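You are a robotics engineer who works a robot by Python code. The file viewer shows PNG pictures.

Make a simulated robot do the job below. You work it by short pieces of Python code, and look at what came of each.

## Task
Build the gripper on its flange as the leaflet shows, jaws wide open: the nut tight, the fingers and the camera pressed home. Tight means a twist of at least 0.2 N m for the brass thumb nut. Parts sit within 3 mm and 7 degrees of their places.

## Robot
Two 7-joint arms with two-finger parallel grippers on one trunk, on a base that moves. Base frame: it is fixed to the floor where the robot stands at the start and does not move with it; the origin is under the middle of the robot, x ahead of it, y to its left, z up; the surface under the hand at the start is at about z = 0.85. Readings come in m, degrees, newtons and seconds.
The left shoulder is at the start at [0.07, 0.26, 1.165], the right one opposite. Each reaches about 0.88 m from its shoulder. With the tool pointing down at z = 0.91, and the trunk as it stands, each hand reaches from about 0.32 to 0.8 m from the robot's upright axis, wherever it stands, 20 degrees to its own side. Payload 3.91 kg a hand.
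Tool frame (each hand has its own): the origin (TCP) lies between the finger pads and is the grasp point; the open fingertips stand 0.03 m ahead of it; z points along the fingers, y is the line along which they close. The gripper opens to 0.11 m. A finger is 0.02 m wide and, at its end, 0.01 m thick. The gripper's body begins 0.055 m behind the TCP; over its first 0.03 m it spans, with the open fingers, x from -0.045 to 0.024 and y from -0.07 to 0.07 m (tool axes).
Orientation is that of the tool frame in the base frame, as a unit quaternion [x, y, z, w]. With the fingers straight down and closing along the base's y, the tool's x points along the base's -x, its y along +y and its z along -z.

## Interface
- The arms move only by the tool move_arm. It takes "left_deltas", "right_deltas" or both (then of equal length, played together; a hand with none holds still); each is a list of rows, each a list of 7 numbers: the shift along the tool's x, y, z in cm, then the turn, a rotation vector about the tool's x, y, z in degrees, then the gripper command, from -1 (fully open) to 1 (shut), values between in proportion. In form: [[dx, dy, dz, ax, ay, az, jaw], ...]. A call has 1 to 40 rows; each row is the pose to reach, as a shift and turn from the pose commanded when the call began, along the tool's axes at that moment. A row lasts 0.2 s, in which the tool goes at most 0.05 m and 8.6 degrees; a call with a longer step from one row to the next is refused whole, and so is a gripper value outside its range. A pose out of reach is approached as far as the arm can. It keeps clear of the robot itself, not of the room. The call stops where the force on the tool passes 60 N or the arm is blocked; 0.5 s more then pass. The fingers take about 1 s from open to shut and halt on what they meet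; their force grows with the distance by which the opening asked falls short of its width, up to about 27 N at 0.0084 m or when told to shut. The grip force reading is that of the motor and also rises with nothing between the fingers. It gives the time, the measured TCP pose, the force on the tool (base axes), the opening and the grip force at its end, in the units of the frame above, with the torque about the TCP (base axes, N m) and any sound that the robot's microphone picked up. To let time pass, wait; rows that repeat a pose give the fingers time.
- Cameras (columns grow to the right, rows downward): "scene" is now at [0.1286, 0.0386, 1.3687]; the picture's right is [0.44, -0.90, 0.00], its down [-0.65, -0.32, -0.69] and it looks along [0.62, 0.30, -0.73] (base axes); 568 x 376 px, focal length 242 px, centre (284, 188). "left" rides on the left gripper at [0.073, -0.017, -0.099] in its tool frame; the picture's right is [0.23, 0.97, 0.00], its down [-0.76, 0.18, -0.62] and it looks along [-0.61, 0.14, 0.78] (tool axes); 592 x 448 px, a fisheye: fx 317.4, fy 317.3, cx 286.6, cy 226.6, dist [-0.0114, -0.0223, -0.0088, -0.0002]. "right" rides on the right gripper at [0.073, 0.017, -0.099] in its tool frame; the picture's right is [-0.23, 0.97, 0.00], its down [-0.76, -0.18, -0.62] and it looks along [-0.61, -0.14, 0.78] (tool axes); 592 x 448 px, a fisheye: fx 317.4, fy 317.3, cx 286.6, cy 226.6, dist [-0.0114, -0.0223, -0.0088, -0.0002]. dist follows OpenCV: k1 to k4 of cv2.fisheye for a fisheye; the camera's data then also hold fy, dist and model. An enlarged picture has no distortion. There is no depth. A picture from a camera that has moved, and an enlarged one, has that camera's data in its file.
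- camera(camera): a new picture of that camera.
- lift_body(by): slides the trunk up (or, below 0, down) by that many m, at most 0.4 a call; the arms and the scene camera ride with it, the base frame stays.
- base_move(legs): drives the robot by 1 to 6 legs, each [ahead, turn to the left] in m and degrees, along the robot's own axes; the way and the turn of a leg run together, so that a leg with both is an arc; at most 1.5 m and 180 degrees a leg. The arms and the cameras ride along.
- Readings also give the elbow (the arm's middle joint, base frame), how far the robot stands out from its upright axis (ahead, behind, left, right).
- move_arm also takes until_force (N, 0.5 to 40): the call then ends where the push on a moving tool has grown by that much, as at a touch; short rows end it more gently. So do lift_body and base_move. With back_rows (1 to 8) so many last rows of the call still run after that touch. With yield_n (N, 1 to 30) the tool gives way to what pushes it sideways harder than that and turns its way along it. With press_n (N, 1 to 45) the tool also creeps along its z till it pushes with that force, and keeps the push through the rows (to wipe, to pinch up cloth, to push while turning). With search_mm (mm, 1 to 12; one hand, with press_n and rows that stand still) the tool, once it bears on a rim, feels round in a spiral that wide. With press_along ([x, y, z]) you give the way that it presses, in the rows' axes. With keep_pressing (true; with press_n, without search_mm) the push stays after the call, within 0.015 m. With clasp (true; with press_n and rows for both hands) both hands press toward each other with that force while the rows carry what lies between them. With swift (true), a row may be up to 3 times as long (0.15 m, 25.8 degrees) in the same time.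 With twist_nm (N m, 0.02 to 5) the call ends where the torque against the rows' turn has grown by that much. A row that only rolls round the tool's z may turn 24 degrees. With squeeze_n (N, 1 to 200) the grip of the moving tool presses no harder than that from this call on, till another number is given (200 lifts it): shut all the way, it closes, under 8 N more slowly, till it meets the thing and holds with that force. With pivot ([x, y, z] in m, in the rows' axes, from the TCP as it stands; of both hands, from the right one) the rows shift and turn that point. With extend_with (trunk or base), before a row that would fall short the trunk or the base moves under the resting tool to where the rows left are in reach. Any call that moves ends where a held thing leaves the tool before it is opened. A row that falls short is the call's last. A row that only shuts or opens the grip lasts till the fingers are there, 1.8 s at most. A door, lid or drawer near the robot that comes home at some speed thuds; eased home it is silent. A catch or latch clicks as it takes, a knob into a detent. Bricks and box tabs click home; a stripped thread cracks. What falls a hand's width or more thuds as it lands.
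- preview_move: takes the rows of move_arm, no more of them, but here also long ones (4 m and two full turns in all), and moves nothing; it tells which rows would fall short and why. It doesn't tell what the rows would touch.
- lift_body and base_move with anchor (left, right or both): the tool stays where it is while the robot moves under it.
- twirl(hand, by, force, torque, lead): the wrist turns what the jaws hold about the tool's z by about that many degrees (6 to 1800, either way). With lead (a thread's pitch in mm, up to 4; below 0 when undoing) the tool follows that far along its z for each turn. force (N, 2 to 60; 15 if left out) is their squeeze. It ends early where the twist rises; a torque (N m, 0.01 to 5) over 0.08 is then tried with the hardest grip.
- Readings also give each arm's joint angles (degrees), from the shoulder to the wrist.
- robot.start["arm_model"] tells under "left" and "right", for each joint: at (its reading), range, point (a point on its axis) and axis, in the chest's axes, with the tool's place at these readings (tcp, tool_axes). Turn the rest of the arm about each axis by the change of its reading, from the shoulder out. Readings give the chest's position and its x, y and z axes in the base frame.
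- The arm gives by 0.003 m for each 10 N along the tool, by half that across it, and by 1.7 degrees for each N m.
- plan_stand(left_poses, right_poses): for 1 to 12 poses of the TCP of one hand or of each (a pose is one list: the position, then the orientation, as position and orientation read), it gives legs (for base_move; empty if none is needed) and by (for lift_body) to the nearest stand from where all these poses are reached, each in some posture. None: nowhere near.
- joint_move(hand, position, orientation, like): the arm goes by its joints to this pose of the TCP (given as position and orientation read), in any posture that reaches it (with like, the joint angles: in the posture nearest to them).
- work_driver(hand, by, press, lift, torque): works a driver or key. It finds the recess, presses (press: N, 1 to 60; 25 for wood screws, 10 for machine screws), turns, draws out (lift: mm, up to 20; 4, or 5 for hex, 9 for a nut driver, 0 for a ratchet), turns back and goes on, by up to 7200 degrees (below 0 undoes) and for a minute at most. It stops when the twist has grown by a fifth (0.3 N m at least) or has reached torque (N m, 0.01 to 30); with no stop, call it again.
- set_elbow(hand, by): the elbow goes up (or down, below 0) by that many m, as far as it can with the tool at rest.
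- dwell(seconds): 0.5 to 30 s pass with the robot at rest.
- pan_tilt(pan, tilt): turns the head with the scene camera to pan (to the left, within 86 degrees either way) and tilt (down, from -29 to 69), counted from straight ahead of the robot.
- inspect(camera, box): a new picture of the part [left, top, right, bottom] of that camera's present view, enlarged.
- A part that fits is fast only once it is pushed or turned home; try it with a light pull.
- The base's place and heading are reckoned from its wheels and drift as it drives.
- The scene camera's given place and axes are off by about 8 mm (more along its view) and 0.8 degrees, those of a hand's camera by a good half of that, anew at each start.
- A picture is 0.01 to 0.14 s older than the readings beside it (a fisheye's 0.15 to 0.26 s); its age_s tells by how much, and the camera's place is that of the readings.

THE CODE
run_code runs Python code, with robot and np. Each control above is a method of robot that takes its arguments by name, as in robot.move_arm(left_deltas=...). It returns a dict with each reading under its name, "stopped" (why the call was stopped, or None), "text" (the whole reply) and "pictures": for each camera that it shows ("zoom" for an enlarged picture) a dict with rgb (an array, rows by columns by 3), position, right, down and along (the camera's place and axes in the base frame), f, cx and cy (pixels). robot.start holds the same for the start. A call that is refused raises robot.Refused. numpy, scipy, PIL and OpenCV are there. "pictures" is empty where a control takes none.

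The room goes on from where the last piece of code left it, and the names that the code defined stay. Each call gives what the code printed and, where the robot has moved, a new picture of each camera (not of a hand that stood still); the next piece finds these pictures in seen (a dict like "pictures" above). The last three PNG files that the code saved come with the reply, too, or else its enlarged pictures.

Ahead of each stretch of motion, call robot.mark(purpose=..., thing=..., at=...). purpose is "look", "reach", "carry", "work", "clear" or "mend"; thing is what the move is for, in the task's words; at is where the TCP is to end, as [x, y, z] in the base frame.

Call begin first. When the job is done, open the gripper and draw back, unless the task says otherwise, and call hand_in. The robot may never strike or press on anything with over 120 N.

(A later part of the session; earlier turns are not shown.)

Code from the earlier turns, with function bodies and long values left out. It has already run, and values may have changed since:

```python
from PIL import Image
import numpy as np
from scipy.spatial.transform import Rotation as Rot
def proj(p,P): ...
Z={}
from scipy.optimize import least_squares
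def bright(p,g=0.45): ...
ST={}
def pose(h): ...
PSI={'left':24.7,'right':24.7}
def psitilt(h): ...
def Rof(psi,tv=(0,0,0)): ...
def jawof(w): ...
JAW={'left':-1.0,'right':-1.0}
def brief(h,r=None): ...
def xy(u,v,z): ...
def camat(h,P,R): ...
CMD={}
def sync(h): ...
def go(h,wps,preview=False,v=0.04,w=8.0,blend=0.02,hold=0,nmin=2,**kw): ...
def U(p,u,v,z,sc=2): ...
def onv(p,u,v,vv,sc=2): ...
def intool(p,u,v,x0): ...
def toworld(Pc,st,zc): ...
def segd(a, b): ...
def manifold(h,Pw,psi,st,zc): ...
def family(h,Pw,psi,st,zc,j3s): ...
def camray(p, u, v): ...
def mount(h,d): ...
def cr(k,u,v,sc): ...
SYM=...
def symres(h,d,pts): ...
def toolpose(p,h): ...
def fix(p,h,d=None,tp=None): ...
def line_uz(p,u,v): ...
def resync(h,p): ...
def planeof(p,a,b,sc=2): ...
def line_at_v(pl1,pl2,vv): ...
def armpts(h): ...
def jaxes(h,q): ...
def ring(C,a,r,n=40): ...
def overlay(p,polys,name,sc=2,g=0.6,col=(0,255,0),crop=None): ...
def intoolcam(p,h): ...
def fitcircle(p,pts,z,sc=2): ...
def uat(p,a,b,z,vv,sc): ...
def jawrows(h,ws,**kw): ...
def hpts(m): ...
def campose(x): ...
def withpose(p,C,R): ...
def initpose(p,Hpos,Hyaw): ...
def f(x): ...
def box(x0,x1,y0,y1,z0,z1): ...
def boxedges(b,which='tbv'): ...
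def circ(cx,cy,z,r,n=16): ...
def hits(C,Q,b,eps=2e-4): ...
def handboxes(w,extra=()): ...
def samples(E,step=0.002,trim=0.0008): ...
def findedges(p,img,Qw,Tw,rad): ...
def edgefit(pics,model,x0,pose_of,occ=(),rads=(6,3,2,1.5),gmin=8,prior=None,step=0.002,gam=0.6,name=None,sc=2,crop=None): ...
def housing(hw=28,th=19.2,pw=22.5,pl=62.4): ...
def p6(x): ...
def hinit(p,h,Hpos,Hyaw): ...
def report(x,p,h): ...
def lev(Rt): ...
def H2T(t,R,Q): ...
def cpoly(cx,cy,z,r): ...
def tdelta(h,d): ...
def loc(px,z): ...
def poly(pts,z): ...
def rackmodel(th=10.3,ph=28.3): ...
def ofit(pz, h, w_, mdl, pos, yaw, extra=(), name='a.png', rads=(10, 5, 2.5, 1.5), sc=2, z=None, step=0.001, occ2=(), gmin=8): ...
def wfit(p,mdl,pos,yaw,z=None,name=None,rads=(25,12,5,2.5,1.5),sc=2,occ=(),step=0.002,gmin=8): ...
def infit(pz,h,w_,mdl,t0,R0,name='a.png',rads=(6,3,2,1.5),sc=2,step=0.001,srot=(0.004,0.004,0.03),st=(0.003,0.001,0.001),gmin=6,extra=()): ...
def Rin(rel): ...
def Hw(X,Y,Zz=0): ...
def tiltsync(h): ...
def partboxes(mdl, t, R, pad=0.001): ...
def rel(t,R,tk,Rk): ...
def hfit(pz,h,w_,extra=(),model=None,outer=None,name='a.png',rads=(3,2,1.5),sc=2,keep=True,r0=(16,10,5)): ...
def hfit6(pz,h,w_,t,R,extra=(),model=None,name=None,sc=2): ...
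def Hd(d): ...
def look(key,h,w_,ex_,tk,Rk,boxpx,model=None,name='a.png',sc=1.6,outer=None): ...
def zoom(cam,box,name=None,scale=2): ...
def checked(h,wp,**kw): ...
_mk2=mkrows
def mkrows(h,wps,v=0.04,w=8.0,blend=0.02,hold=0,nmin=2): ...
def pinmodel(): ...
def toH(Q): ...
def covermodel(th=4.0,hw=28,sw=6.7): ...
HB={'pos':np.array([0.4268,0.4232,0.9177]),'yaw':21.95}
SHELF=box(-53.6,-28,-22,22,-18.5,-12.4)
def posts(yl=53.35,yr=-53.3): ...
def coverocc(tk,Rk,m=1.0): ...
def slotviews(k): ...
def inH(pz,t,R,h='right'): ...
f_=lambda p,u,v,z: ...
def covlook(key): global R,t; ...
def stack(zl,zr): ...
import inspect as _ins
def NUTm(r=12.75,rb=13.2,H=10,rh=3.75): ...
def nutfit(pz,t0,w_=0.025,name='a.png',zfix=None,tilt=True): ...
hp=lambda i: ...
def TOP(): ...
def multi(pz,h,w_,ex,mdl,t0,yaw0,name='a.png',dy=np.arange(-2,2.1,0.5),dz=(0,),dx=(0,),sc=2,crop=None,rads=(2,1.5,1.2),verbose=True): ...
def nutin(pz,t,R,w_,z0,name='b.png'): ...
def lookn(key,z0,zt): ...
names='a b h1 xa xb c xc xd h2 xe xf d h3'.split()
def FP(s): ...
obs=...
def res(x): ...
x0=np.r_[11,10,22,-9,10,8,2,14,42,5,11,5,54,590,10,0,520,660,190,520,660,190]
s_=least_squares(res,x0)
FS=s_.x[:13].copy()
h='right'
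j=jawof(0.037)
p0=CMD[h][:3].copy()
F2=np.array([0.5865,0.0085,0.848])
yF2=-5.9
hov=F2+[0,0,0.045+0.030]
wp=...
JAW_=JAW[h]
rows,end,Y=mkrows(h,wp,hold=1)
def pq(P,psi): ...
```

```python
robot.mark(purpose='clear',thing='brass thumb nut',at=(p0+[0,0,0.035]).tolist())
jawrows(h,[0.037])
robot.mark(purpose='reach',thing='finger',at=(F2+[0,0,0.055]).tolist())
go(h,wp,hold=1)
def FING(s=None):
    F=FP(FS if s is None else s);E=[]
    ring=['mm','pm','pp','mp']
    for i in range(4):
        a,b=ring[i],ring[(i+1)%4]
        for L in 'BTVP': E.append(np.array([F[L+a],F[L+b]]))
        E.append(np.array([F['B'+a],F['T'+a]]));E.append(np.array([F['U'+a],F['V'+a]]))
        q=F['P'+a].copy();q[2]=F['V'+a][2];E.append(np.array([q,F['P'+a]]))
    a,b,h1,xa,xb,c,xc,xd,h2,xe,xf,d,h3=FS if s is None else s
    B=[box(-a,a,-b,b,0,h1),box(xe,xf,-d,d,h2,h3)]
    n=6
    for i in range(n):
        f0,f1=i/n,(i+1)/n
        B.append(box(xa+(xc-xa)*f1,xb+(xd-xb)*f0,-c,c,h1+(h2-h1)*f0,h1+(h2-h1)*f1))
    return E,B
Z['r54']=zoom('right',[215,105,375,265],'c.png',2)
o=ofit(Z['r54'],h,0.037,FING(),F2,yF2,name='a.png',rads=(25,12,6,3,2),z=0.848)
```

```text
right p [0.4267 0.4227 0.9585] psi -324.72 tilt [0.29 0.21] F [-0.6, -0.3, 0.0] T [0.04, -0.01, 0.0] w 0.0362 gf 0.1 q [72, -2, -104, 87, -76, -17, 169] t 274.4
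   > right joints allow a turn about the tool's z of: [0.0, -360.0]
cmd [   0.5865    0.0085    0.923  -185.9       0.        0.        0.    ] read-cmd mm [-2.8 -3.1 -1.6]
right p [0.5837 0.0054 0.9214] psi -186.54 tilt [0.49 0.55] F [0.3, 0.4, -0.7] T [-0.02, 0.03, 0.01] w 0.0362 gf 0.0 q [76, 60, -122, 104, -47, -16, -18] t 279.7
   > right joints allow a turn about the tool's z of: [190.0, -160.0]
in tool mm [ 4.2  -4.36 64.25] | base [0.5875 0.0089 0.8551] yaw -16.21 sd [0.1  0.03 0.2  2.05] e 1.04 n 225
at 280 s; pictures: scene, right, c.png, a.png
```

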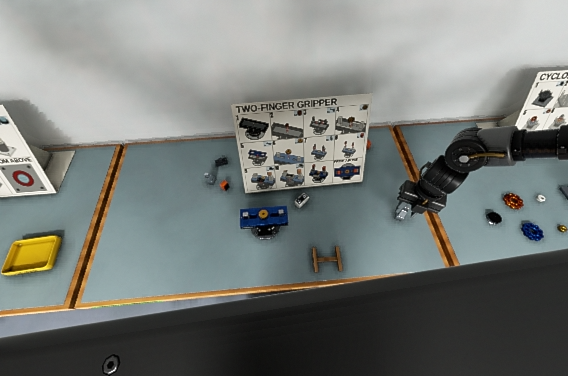

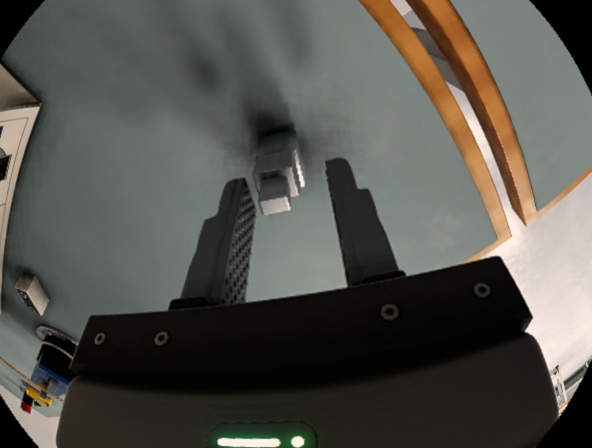

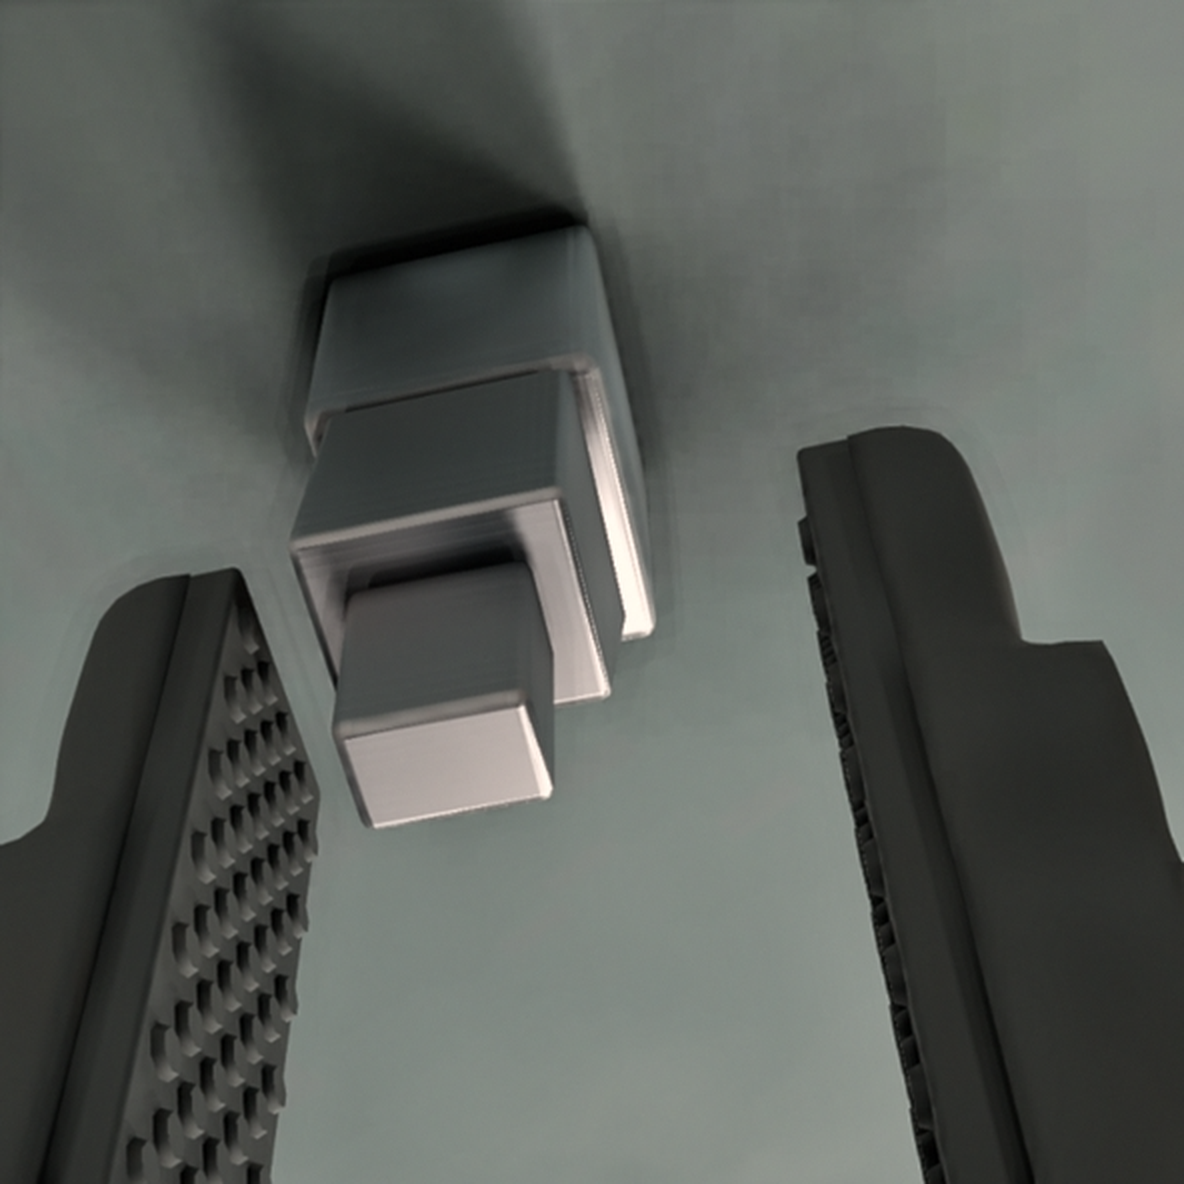

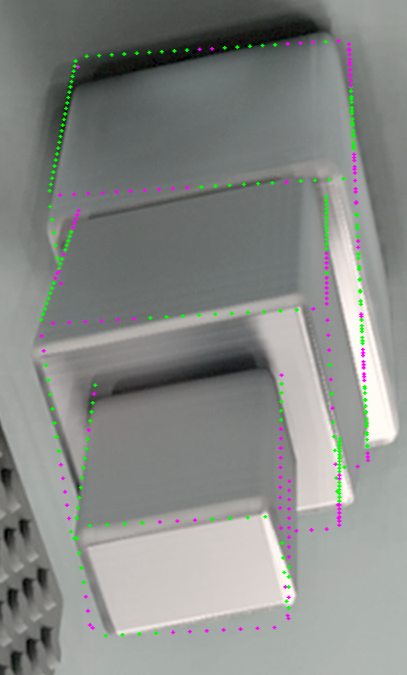

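```python
c54=dict(Bpp=(331,279),Bpm=(587,225),Tpp=(303,420),Tpm=(594,358),Tmm=(656,637),Vpp=(289,544),Vpm=(560,492),Vmm=(611,697),Ppp=(332,733),Ppm=(524,697),Pmm=(553,797),Pmp=(367,829))
pt=intoolcam(Z['r54'],'right');P_,Rt_=toolpose(Z['r54'],'right')
def res2(x):
    F=FP(x[:13]);t,R=lev(Rt_)(np.r_[x[22:25]/1000,np.radians(x[25])])
    o=[proj(pt,t+R@F[k])*2-np.array(v) for k,v in c54.items()]
    return np.r_[res(x[:22]),np.concatenate(o),((P_+Rt_@t)[2]-0.848)/0.0005]
s2=least_squares(res2,np.r_[s_.x,2,-4,73,-6]);print(dict(zip(names,np.round(s2.x[:13],1).tolist())),np.round(s2.x[13:],2),np.std(s2.fun),P_)
FS=s2.x[:13].copy()
o=ofit(Z['r54'],h,0.037,FING(),P_+Rt_@s2.x[22:25]/1000,s2.x[25],name='a.png',rads=(4,3,2),sc=2)
print(np.round(np.degrees([Rt_[1,2],-Rt_[0,2]]),2),np.degrees(np.arctan2(-Rt_[1,0],-Rt_[0,0])))
```

```text
{'a': 11.7, 'b': 10.6, 'h1': 24.4, 'xa': -9.0, 'xb': 10.7, 'c': 8.6, 'xc': -0.9, 'xd': 14.6, 'h2': 48.2, 'xe': 3.3, 'xf': 10.7, 'd': 5.7, 'h3': 64.1} [586.94   8.57  -5.93 524.48 663.55 187.19 524.11 670.14 186.03   1.31
  -4.07  69.22  -7.14] 2.2036590533517364 [0.5833 0.0046 0.9193]
in tool mm [ 1.54 -4.16 69.18] | base [0.5848 0.0091 0.8502] yaw -6.87 sd [0.06 0.02 0.14 1.59] e 0.51 n 285
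[0.46 0.41] 173.40757922291843
at 280 s; pictures: a.png
```

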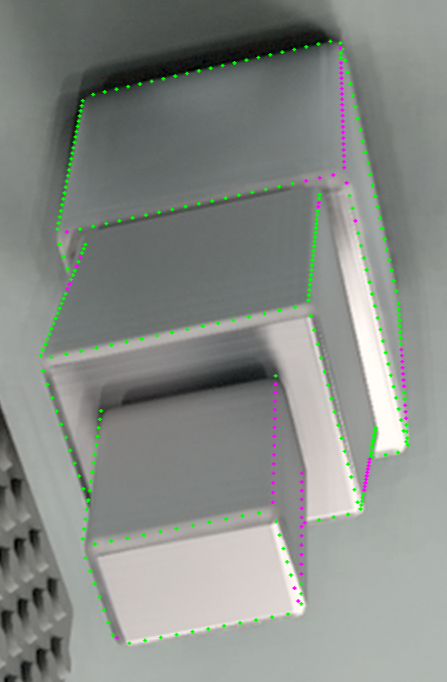

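```python
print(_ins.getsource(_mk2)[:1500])
CMD[h]=np.array([0.5835,0.005,0.9204,-186.55,0.4,0.3,0]);PSI[h]=-186.55
p0=CMD[h][:3].copy()
d1=Rof(-186.55)@np.array([0.8,-4.4,6])/1000;d2=Rof(-186.55)@np.array([0.8,-4.4,14.5])/1000
go(h,[dict(p=p0+d1,psi=-186.8,tilt=[0,0,0],v=0.005),dict(p=p0+d2,v=0.004)],blend=0.002,hold=1)
Z['r55']=zoom('right',[215,125,375,285],'c.png',1.5)
o=ofit(Z['r55'],h,0.037,FING(),toolpose(Z['r55'],h)[0]+Rof(-186.8)@np.array([0.7,0.2,54.7])/1000,-6.9,name='a.png',rads=(10,6,3,2),sc=2)
```

```text
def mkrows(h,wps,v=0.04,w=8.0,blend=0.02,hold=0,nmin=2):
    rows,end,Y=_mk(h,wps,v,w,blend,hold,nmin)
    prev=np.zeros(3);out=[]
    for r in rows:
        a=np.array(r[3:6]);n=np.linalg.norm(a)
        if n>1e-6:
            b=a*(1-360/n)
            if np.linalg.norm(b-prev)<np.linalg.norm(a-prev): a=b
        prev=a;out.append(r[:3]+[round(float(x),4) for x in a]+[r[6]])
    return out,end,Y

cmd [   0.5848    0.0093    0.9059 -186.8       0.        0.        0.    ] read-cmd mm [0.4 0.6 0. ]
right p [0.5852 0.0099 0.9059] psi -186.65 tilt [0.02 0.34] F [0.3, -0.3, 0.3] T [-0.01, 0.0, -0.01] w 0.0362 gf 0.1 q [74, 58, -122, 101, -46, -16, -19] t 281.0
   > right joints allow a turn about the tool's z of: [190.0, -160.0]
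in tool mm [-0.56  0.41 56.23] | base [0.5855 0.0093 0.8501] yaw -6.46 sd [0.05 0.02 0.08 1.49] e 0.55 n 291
at 281 s; pictures: scene, right, c.png, a.png
```

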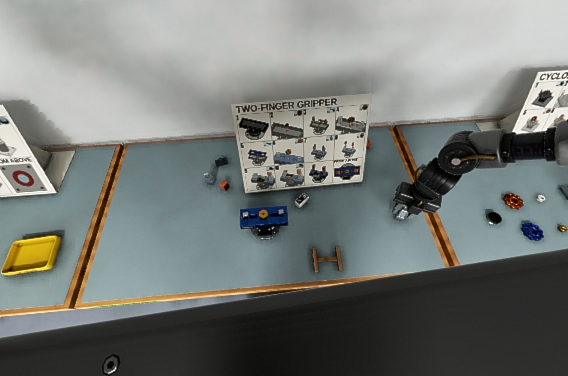

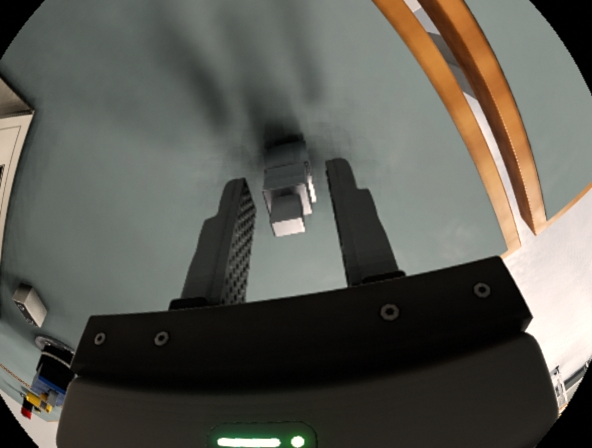

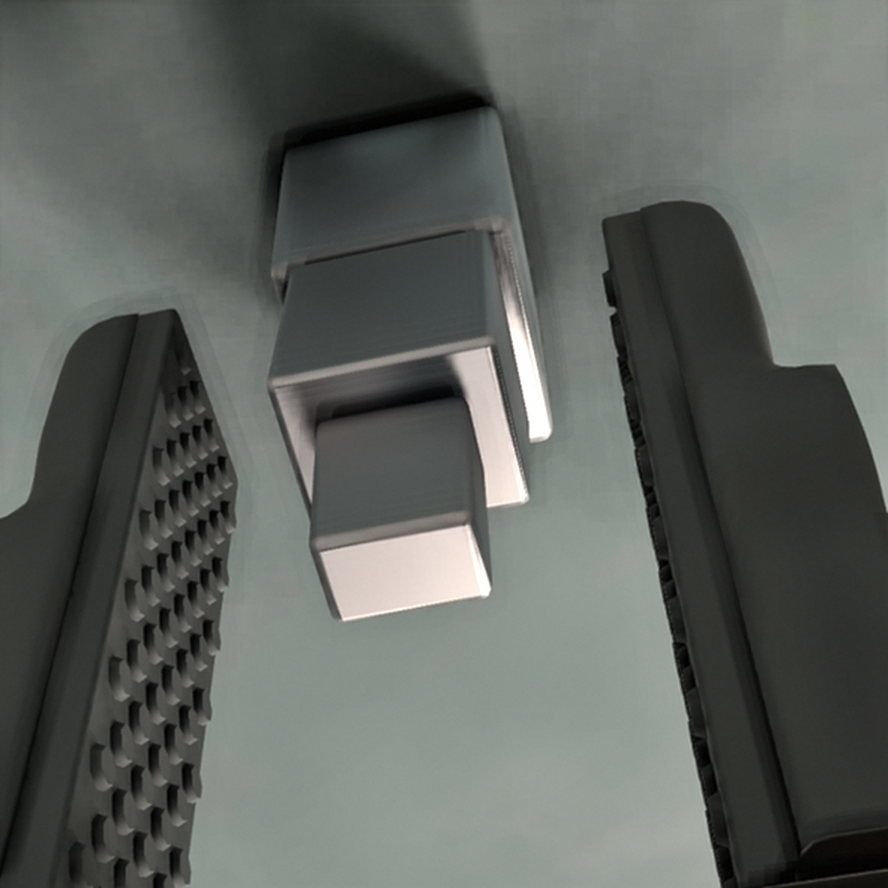

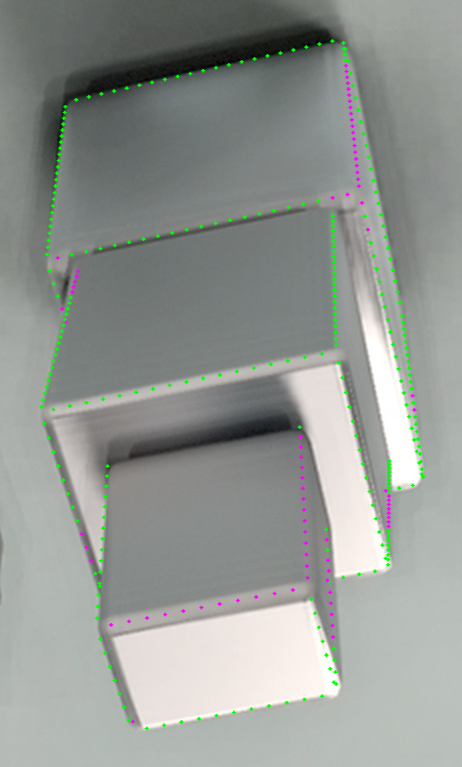

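```python
jawrows(h,[0.0],squeeze_n=200)
Z['r56']=zoom('right',[215,125,375,285],'c.png',2)
w_=ST['right_gripper_width']
tF,RF=infit(Z['r56'],h,w_,FING(),o[2]*[1,0,1],o[3],name='a.png',rads=(8,4,3,2),st=(0.003,0.001,0.003))
```

```text
right p [0.5849 0.0101 0.9057] psi -186.65 tilt [-0.01 -0.11] F [0.1, -0.9, -1.4] T [0.02, 0.01, -0.02] w 0.0167 gf 27.3 q [74, 58, -122, 102, -46, -17, -19] t 281.8
   > right joints allow a turn about the tool's z of: [190.0, -160.0]
in tool mm [-0.07  0.29 53.33] rot deg [ 0.15 -0.87  0.53] sd [0.06 0.03 0.14 0.56 0.82 2.32] e 0.47 n 190
at 282 s; pictures: scene, right, c.png, a.png
```

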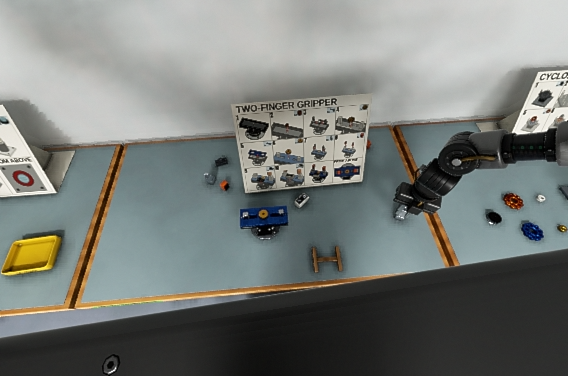

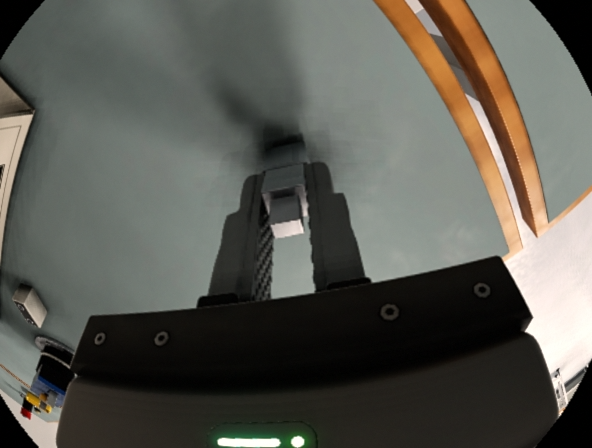

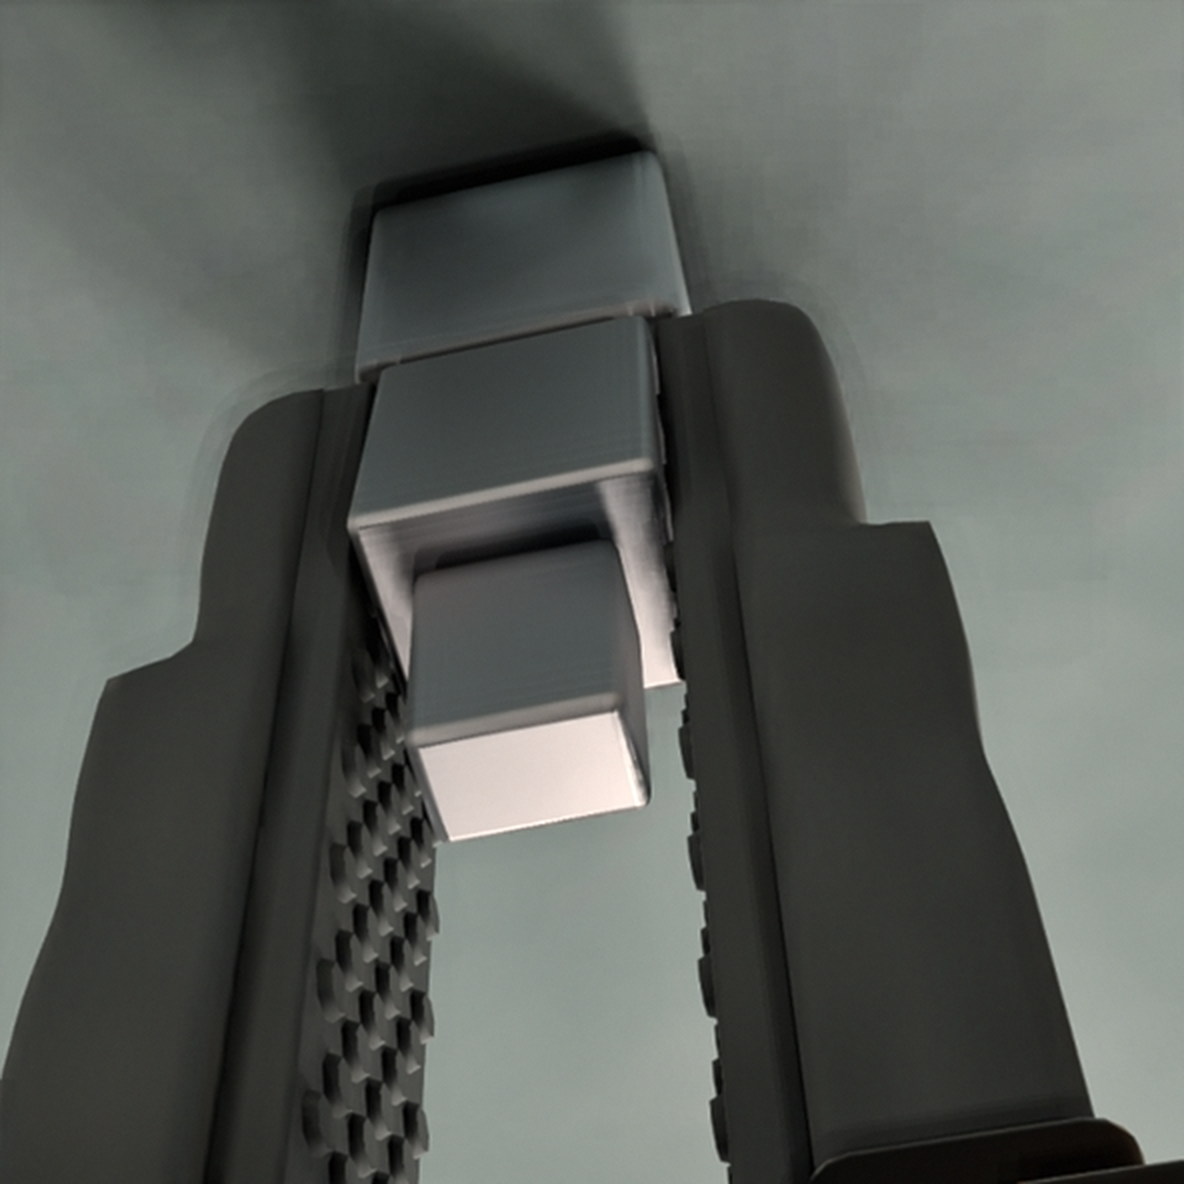

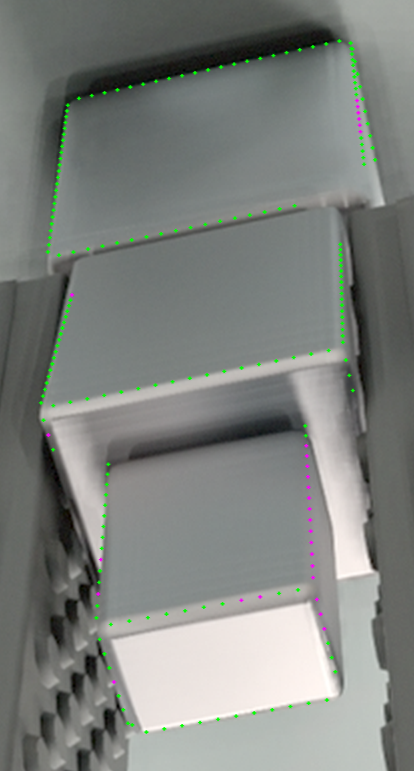

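```python
Z['s56']=zoom('scene',[388,198,418,224],'a.png',2)
print(type(SYM),SYM if not callable(SYM) else '')
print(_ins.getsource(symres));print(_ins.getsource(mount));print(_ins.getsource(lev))
```

```text
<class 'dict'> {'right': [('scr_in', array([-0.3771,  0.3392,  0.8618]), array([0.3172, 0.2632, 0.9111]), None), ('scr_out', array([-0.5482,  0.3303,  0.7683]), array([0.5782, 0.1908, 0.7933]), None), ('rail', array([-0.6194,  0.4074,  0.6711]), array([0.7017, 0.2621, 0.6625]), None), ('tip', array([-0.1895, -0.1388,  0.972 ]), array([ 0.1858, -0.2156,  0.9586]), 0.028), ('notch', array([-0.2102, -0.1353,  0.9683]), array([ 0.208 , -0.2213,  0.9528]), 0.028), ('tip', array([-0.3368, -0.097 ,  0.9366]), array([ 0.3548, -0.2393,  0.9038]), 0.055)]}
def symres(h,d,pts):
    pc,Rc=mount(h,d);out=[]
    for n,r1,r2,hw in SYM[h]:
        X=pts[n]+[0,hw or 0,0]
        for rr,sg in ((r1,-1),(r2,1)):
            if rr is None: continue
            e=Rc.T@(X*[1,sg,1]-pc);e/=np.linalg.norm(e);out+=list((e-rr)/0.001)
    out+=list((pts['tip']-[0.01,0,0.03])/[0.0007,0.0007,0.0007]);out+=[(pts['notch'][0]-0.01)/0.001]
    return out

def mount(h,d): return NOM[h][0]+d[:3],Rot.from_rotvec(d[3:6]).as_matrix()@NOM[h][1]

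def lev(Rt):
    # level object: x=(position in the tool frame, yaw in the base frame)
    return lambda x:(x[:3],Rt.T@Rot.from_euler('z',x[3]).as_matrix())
at 282 s; pictures: a.png
```

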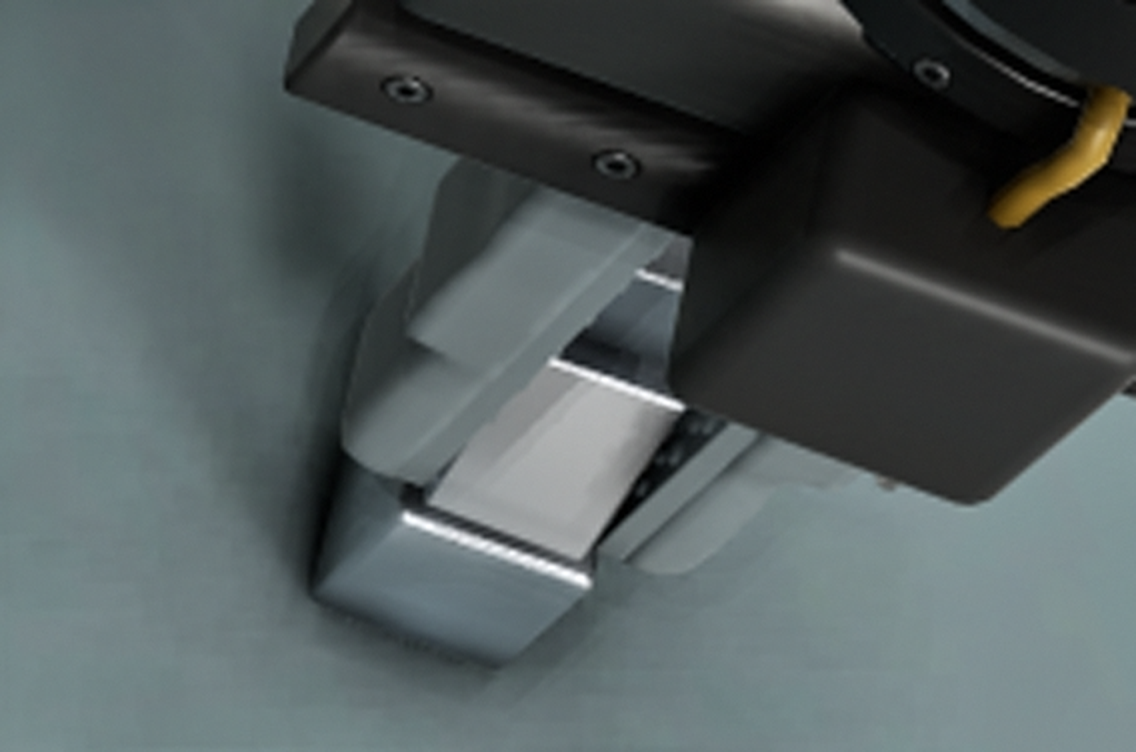

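```python
P_,Rt_=toolpose(Z['r56'],'right');pt=intoolcam(Z['r56'],'right')
c56=dict(Bpp=(375,210),Bpm=(655,147),Tpp=(355,368),Tpm=(679,299),Vpp=(346,525),Vpm=(655,463),Ppp=(407,737),Ppm=(618,699),Pmm=(651,806),Pmp=(443,843))
cs56=dict(Bmp=(310,596),Bmm=(503,668),Tmp=(401,515),Tmm=(593,588),Ump=(428,501),Umm=(586,560),Vmm=(688,410))
def R0F(): return np.diag([1.,-1,-1])
def r3(x,use_scene=True):
    F=FP(FS*x[6]);t=x[:3]/1000;R=Rot.from_rotvec([0,np.radians(x[3]),0]).as_matrix()@R0F()
    o=[proj(pt,t+R@F[k])*2-np.array(v) for k,v in c56.items()]
    if use_scene:
        W=lambda q:proj(Z['s56'],P_+Rt_@q)*2+x[4:6]
        o+=[W(t+R@F[k])-np.array(v) for k,v in cs56.items()]
        o+=[(W(np.array([-0.010,-0.009,0.030]))-[436,488])*0.7,(W(np.array([-0.010,0.009,0.030]))-[603,553])*0.7]
    return np.r_[np.concatenate(o),x[1]/0.1,x[3]/0.2]
s3=least_squares(r3,[0,0,56,0,0,0,1]);print(np.round(s3.x,3),np.std(s3.fun));print(np.round(s3.fun,1))
s4=least_squares(lambda x:r3(x,False),[0,0,56,0,0,0,1]);print(np.round(s4.x,3),np.std(s4.fun))
```

```text
[ -1.598   0.11   56.963   0.19   -1.544 -24.194   1.012] 2.8448007014570567
[ 3.6 -1.8  2.3 -1.4  2.6 -0.2 -5.9  1.4  4.2 -3.2 -6.6 -1.8 -1.3  2.8
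  1.4  0.9 -3.   0.9 -1.1  0.8  4.7  3.   0.4  2.8  0.9 -0.6  3.4 -0.2
 -3.1 -0.5 -3.3 -0.1  3.5  0.5 -3.4 -2.2 -6.  -4.7  1.1  1. ]
[ -2.477  -0.     58.431  -0.046 -27.815   0.      1.026] 2.632057187684312
at 282 s; pictures: none, as the robot has not moved
```

```python
FS=FS*1.017
tF=np.array([-0.0019,0,0.0575]);RF=R0F()
psiP=HB['yaw']-90.15
tgt=Hw(0.3,-53.3,27.3+8)-Rof(psiP)@tF
robot.mark(purpose='carry',thing='finger',at=(Hw(0.3,-53.3,6)-Rof(psiP)@tF).tolist())
p0=CMD[h][:3].copy()
wp=[dict(p=p0+[0,0,0.03],v=0.02),dict(p=np.r_[p0[:2]*0.75+tgt[:2]*0.25,1.02],psi=-160,v=0.045),dict(p=np.r_[tgt[:2],1.04],psi=psiP,v=0.045),dict(p=tgt,v=0.01)]
checked(h,wp,hold=1)
FB=partboxes(FING(),tF,RF)
def POST(zt=27.3): return boxedges(box(-5.6,5.6,-6.6,6.6,zt-1,zt),'t'),[box(-6,6,-7,7,5,zt-0.5)]
def TOP(): 
    E=boxedges(box(-28,28,-72,72,0,5),'t')+boxedges(box(-6.55,6.55,19.9,60.6,4,5),'t')+boxedges(box(-6.55,6.55,-60.6,-19.9,4,5),'t')
    E+=poly([(-30,22),(-53.6,22),(-53.6,-22),(-30,-22)],-12.4)
    return E,[box(-28,28,-72,72,-19,4),SHELF,box(-13,13,-13,13,5,20)]+posts()+EXTRA
EXTRA=[]
Z['r57']=zoom('right',[150,0,420,250],'c.png',2)
P_,Rt_=toolpose(Z['r57'],h)
t,R=multi(Z['r57'],h,w_,FB,TOP(),Rt_.T@(HB['pos']-P_),21.7,name='a.png',sc=2.0,dz=(-2,0,2),dx=(-2,-1,0,1,2),dy=(-3,-2,-1,0,1,2,3),verbose=False)
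rel(t,R,tF,RF)
```

```text
cmd [  0.4463   0.3756   1.0105 -68.2      0.       0.       0.    ] read-cmd mm [-1.3 -1.2 -0.4]
right p [0.445  0.3744 1.0101] psi -68.40 tilt [0.22 0.13] F [0.2, -0.2, -0.5] T [0.0, 0.02, -0.02] w 0.0167 gf 26.9 q [88, 2, -117, 104, -63, -9, -76] t 286.4
   > right joints allow a turn about the tool's z of: [250.0, -100.0]
numpy/_core/fromnumeric.py:3860: RuntimeWarning: Mean of empty slice.
  return _methods._mean(a, axis=axis, dtype=dtype,
numpy/_core/_methods.py:144: RuntimeWarning: invalid value encountered in scalar divide
  ret = ret.dtype.type(ret / rcount)
best: tool in housing [ -0.42 -52.15  91.28] housing [0.4261 0.4244 0.9181] yaw 21.66 e 0.55 n 237
part in housing mm [ -0.47 -53.68  33.77] rpy [ 0.04 -0.37 89.96]
at 286 s; pictures: scene, right, c.png, a.png
```

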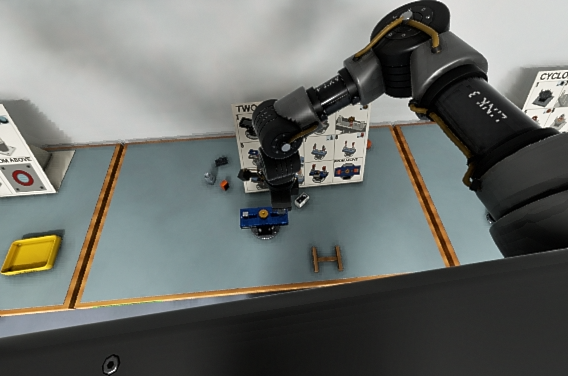

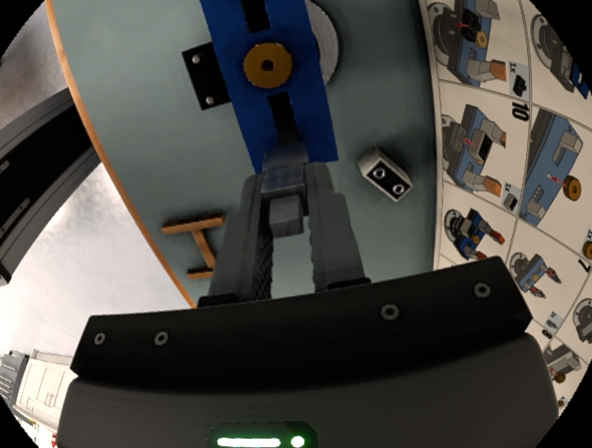

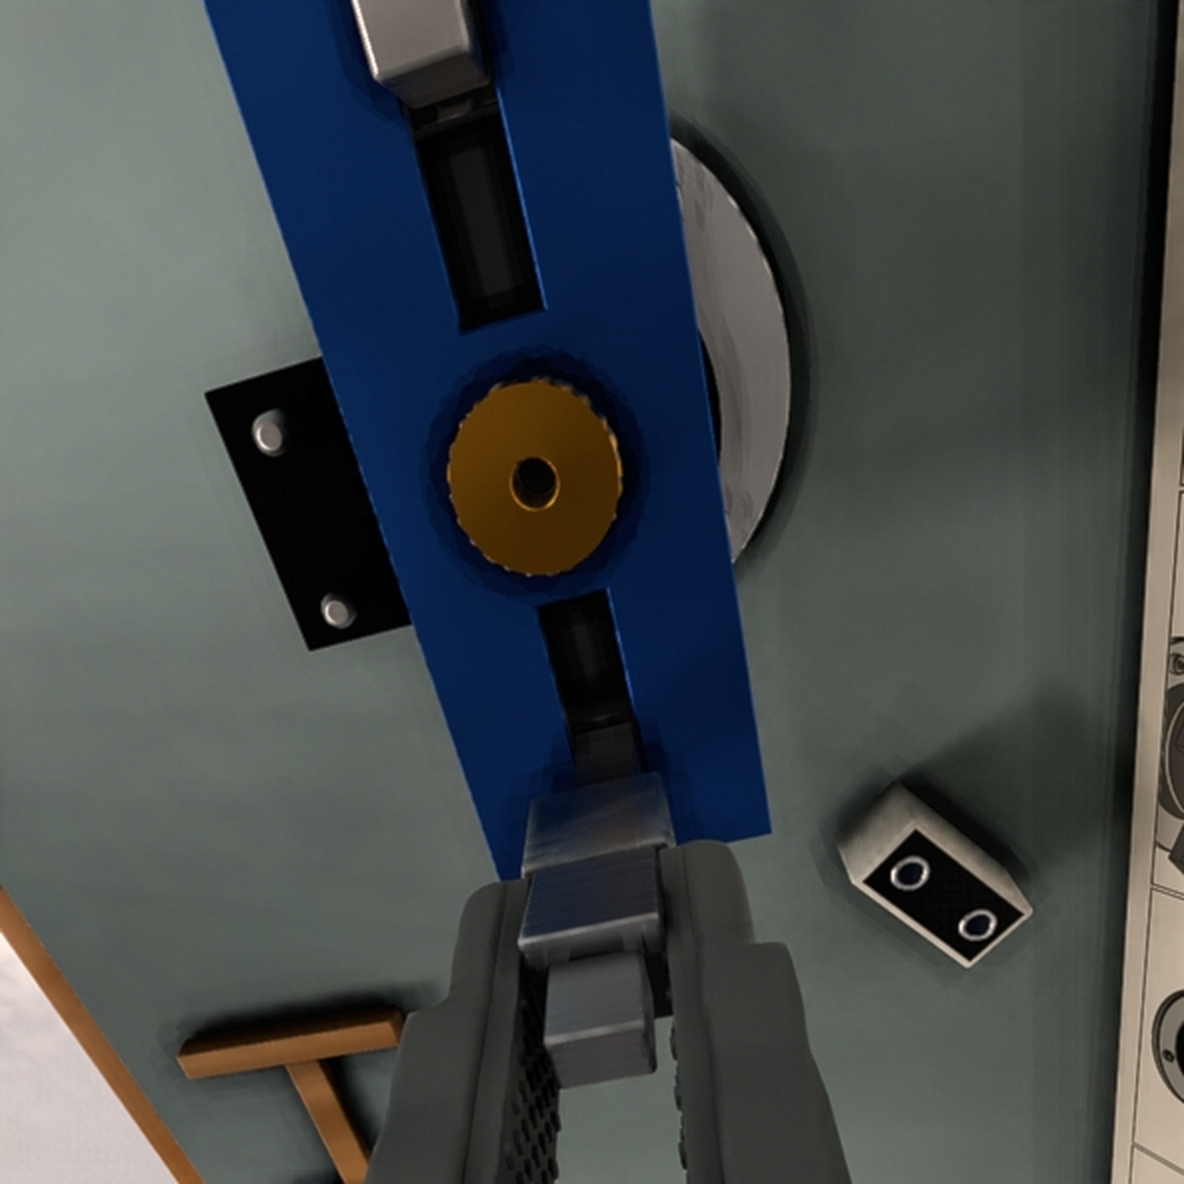

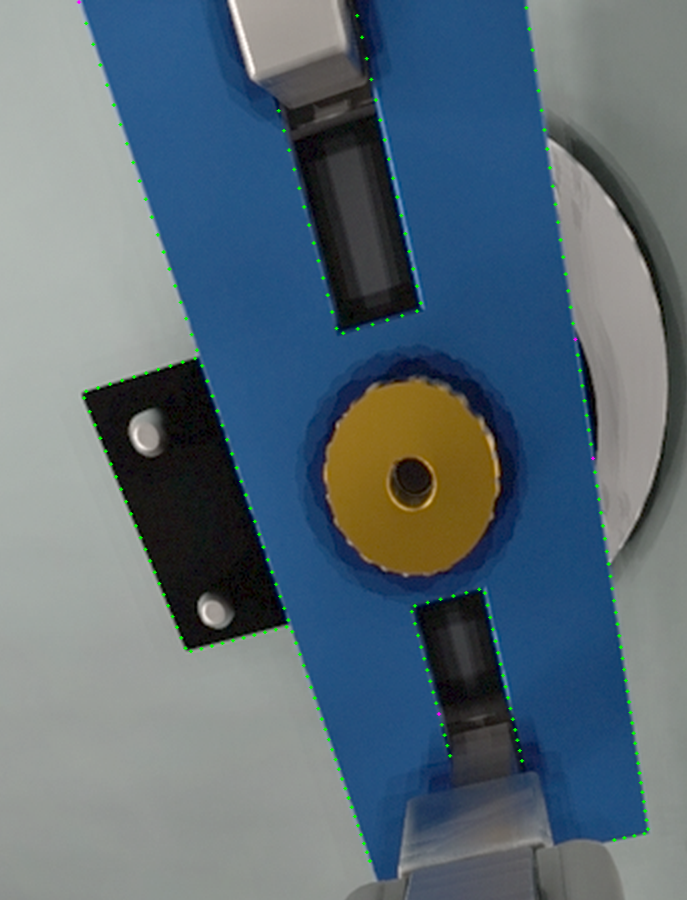

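```python
Z['r57b']=zoom('right',[252,105,322,175])
pH=inH(Z['r57b'],t,R)
Fw=FP(FS);tH=R.T@(tF-t);RH=R.T@RF
b_=box(-5.7,6.3,-60.3,-46.3,0,27.3)
overlay(pH,boxedges(b_,'tv')+boxedges(box(-6.55,6.55,-60.6,-19.9,4,5),'t')+[np.array([tH+RH@Fw[k] for k in ('Tpp','Bpp','Bpm','Tpm')])],'a.png',g=0.4)
Image.fromarray(bright(Z['r57b'],0.4)).resize((1184,1184),Image.LANCZOS).save('b.png')
Z['l57']=zoom('left',[30,45,85,90],'c.png',1.5)
```

```text
at 286 s; pictures: a.png, b.png, c.png
```

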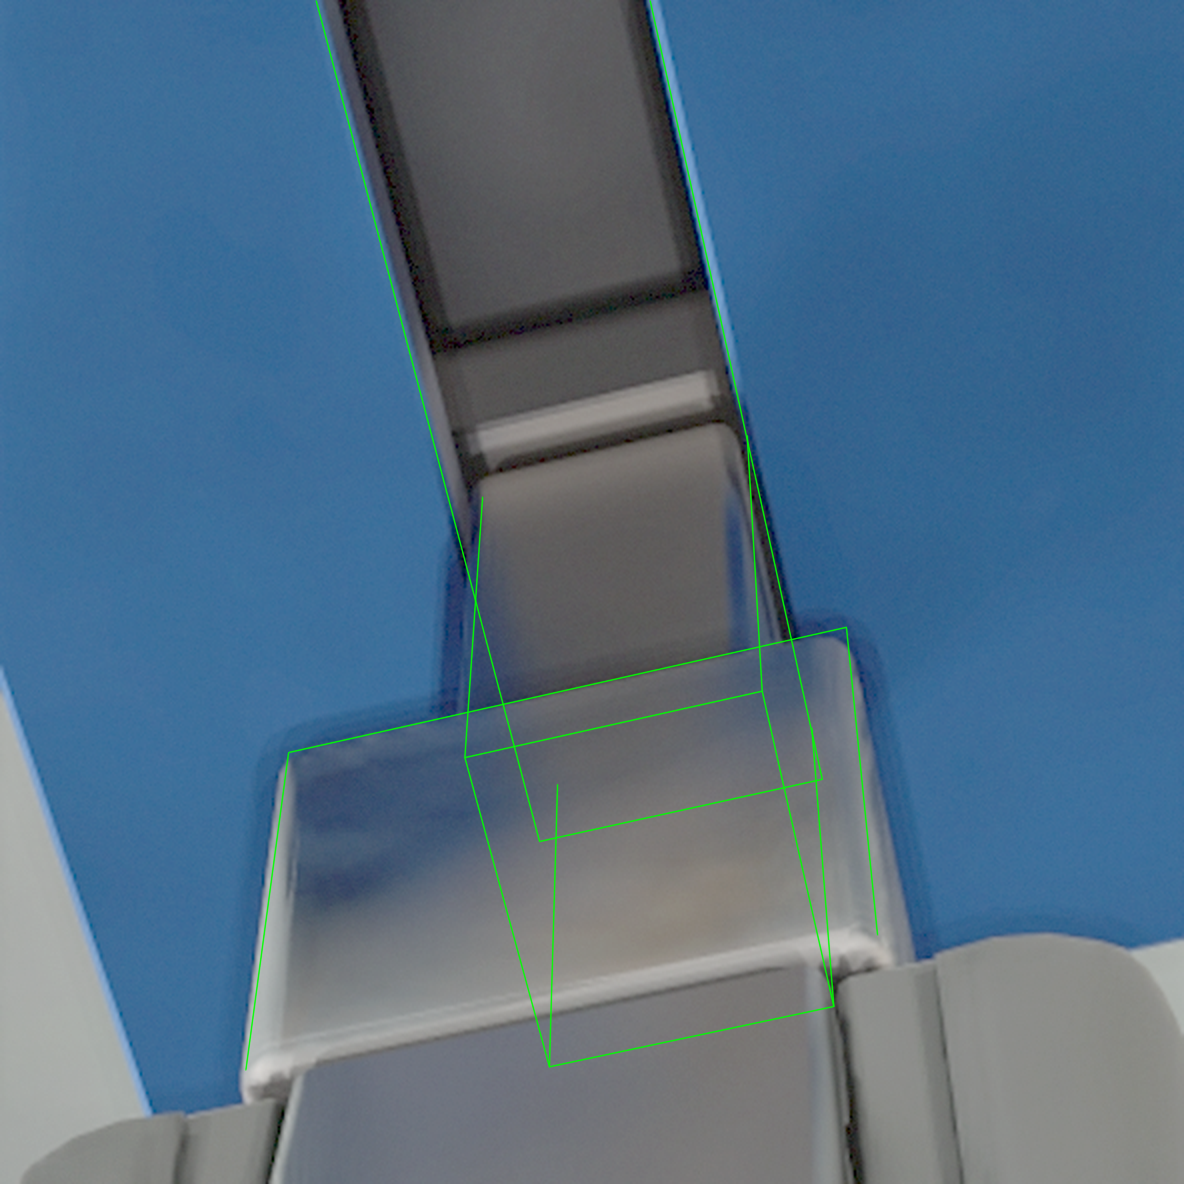

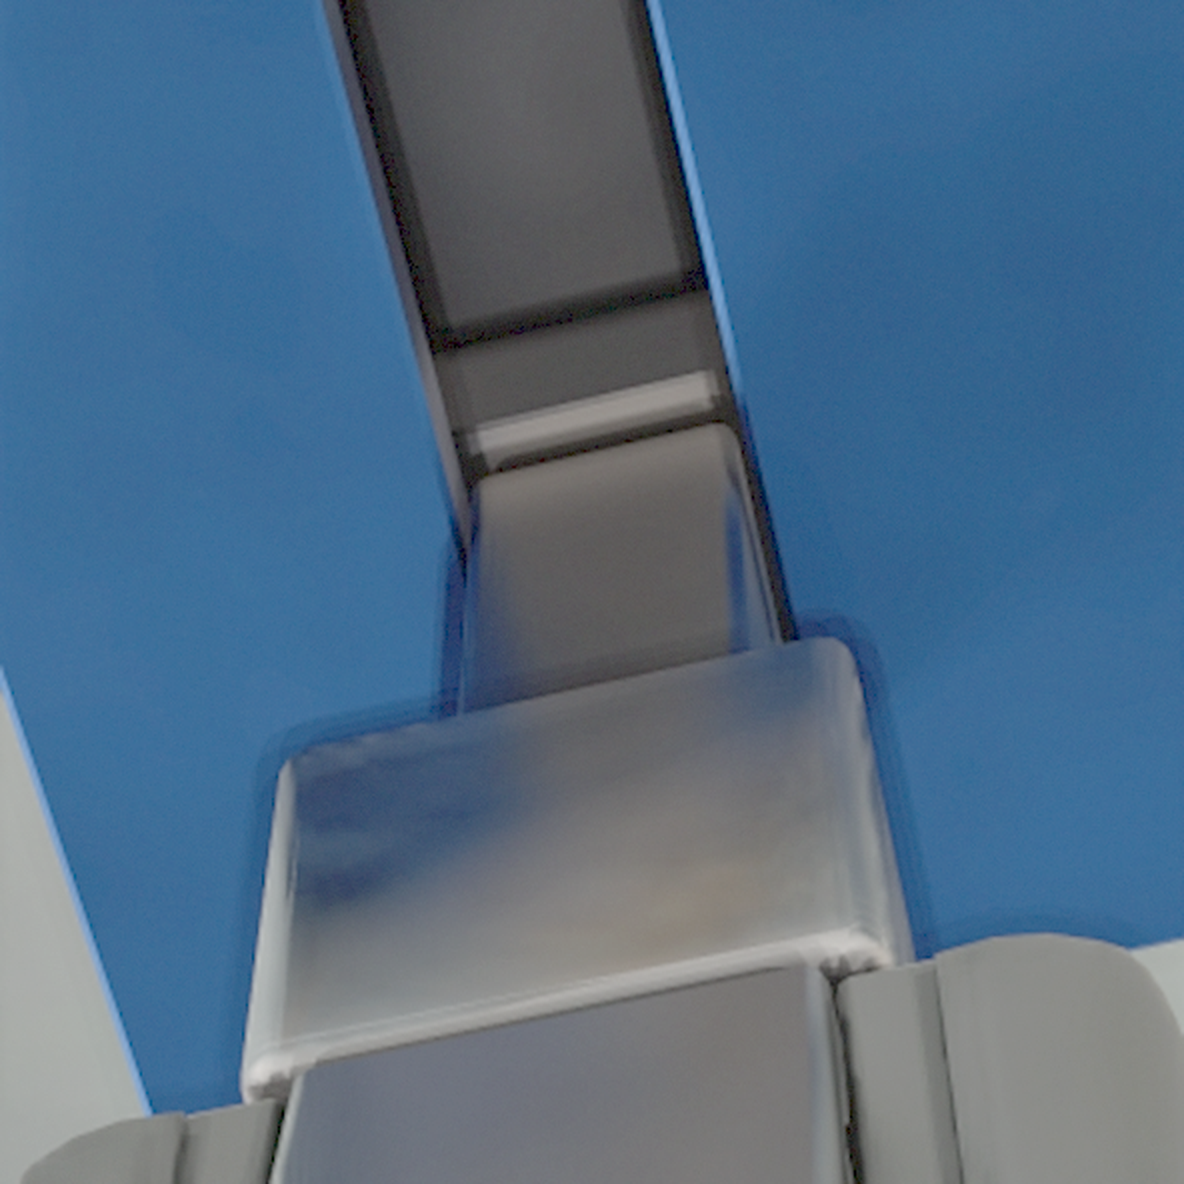

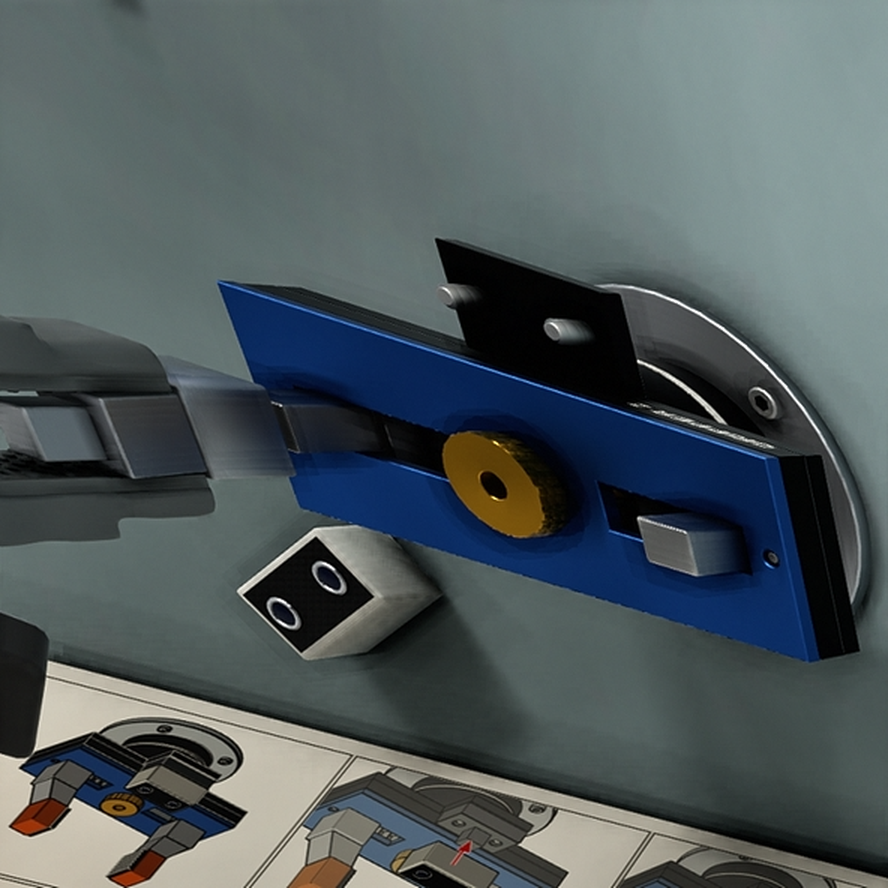

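```python
p0=CMD[h][:3].copy()
go(h,[dict(p=p0+Hd([0.45,0.6,-4]),v=0.003),dict(p=p0+Hd([0.45,0.6,-10]),v=0.0015),dict(p=p0+Hd([0.45,0.6,-30]),v=0.003)],blend=0.001,until_force=6)
CMD[h][4:7]=0
def lookh(key,h,w_,ex,boxpx,name='a.png',mdl=None,wide=True,sc=2.0,guess=None):
    Z[key]=zoom(h,boxpx);P_,Rt_=toolpose(Z[key],h)
    import warnings
    with warnings.catch_warnings():
        warnings.simplefilter('ignore')
        return multi(Z[key],h,w_,ex,mdl or TOP(),Rt_.T@(HB['pos']+(0 if guess is None else guess)-P_),21.7,name=name,sc=sc,dz=(-2,0,2),dx=(-1.5,-0.5,0.5,1.5),dy=(-2.5,-1.5,-0.5,0.5,1.5,2.5),verbose=False,rads=(3,2,1.5,1.2))
t,R=lookh('r58',h,w_,FB,[150,0,420,250]);rel(t,R,tF,RF)
```

```text
[synced] stopped: stopped in row 14 (right hand): the force on the tool changed by as much as was asked; the commanded pose now lies on the row's line, as far along as the tool got
right p [0.4441 0.3755 0.9854] psi -68.40 tilt [0. 0.] F [-0.1, 0.6, 1.2] T [0.01, -0.01, 0.01] w 0.0167 gf 27.1 q [85, 2, -119, 100, -62, -10, -78] t 290.0
   > right joints allow a turn about the tool's z of: [250.0, -100.0]
   > heard: snap
   > stopped in row 14 (right hand): the force on the tool changed by as much as was asked; the commanded pose now lies on the row's line, as far along as the tool got
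best: tool in housing [  0.37 -50.33  64.11] housing [0.4264 0.4225 0.9186] yaw 21.67 e 0.48 n 203
part in housing mm [  0.28 -52.14   6.61] rpy [ 0.09 -0.09 90.09]
at 290 s; pictures: scene, right, a.png
```

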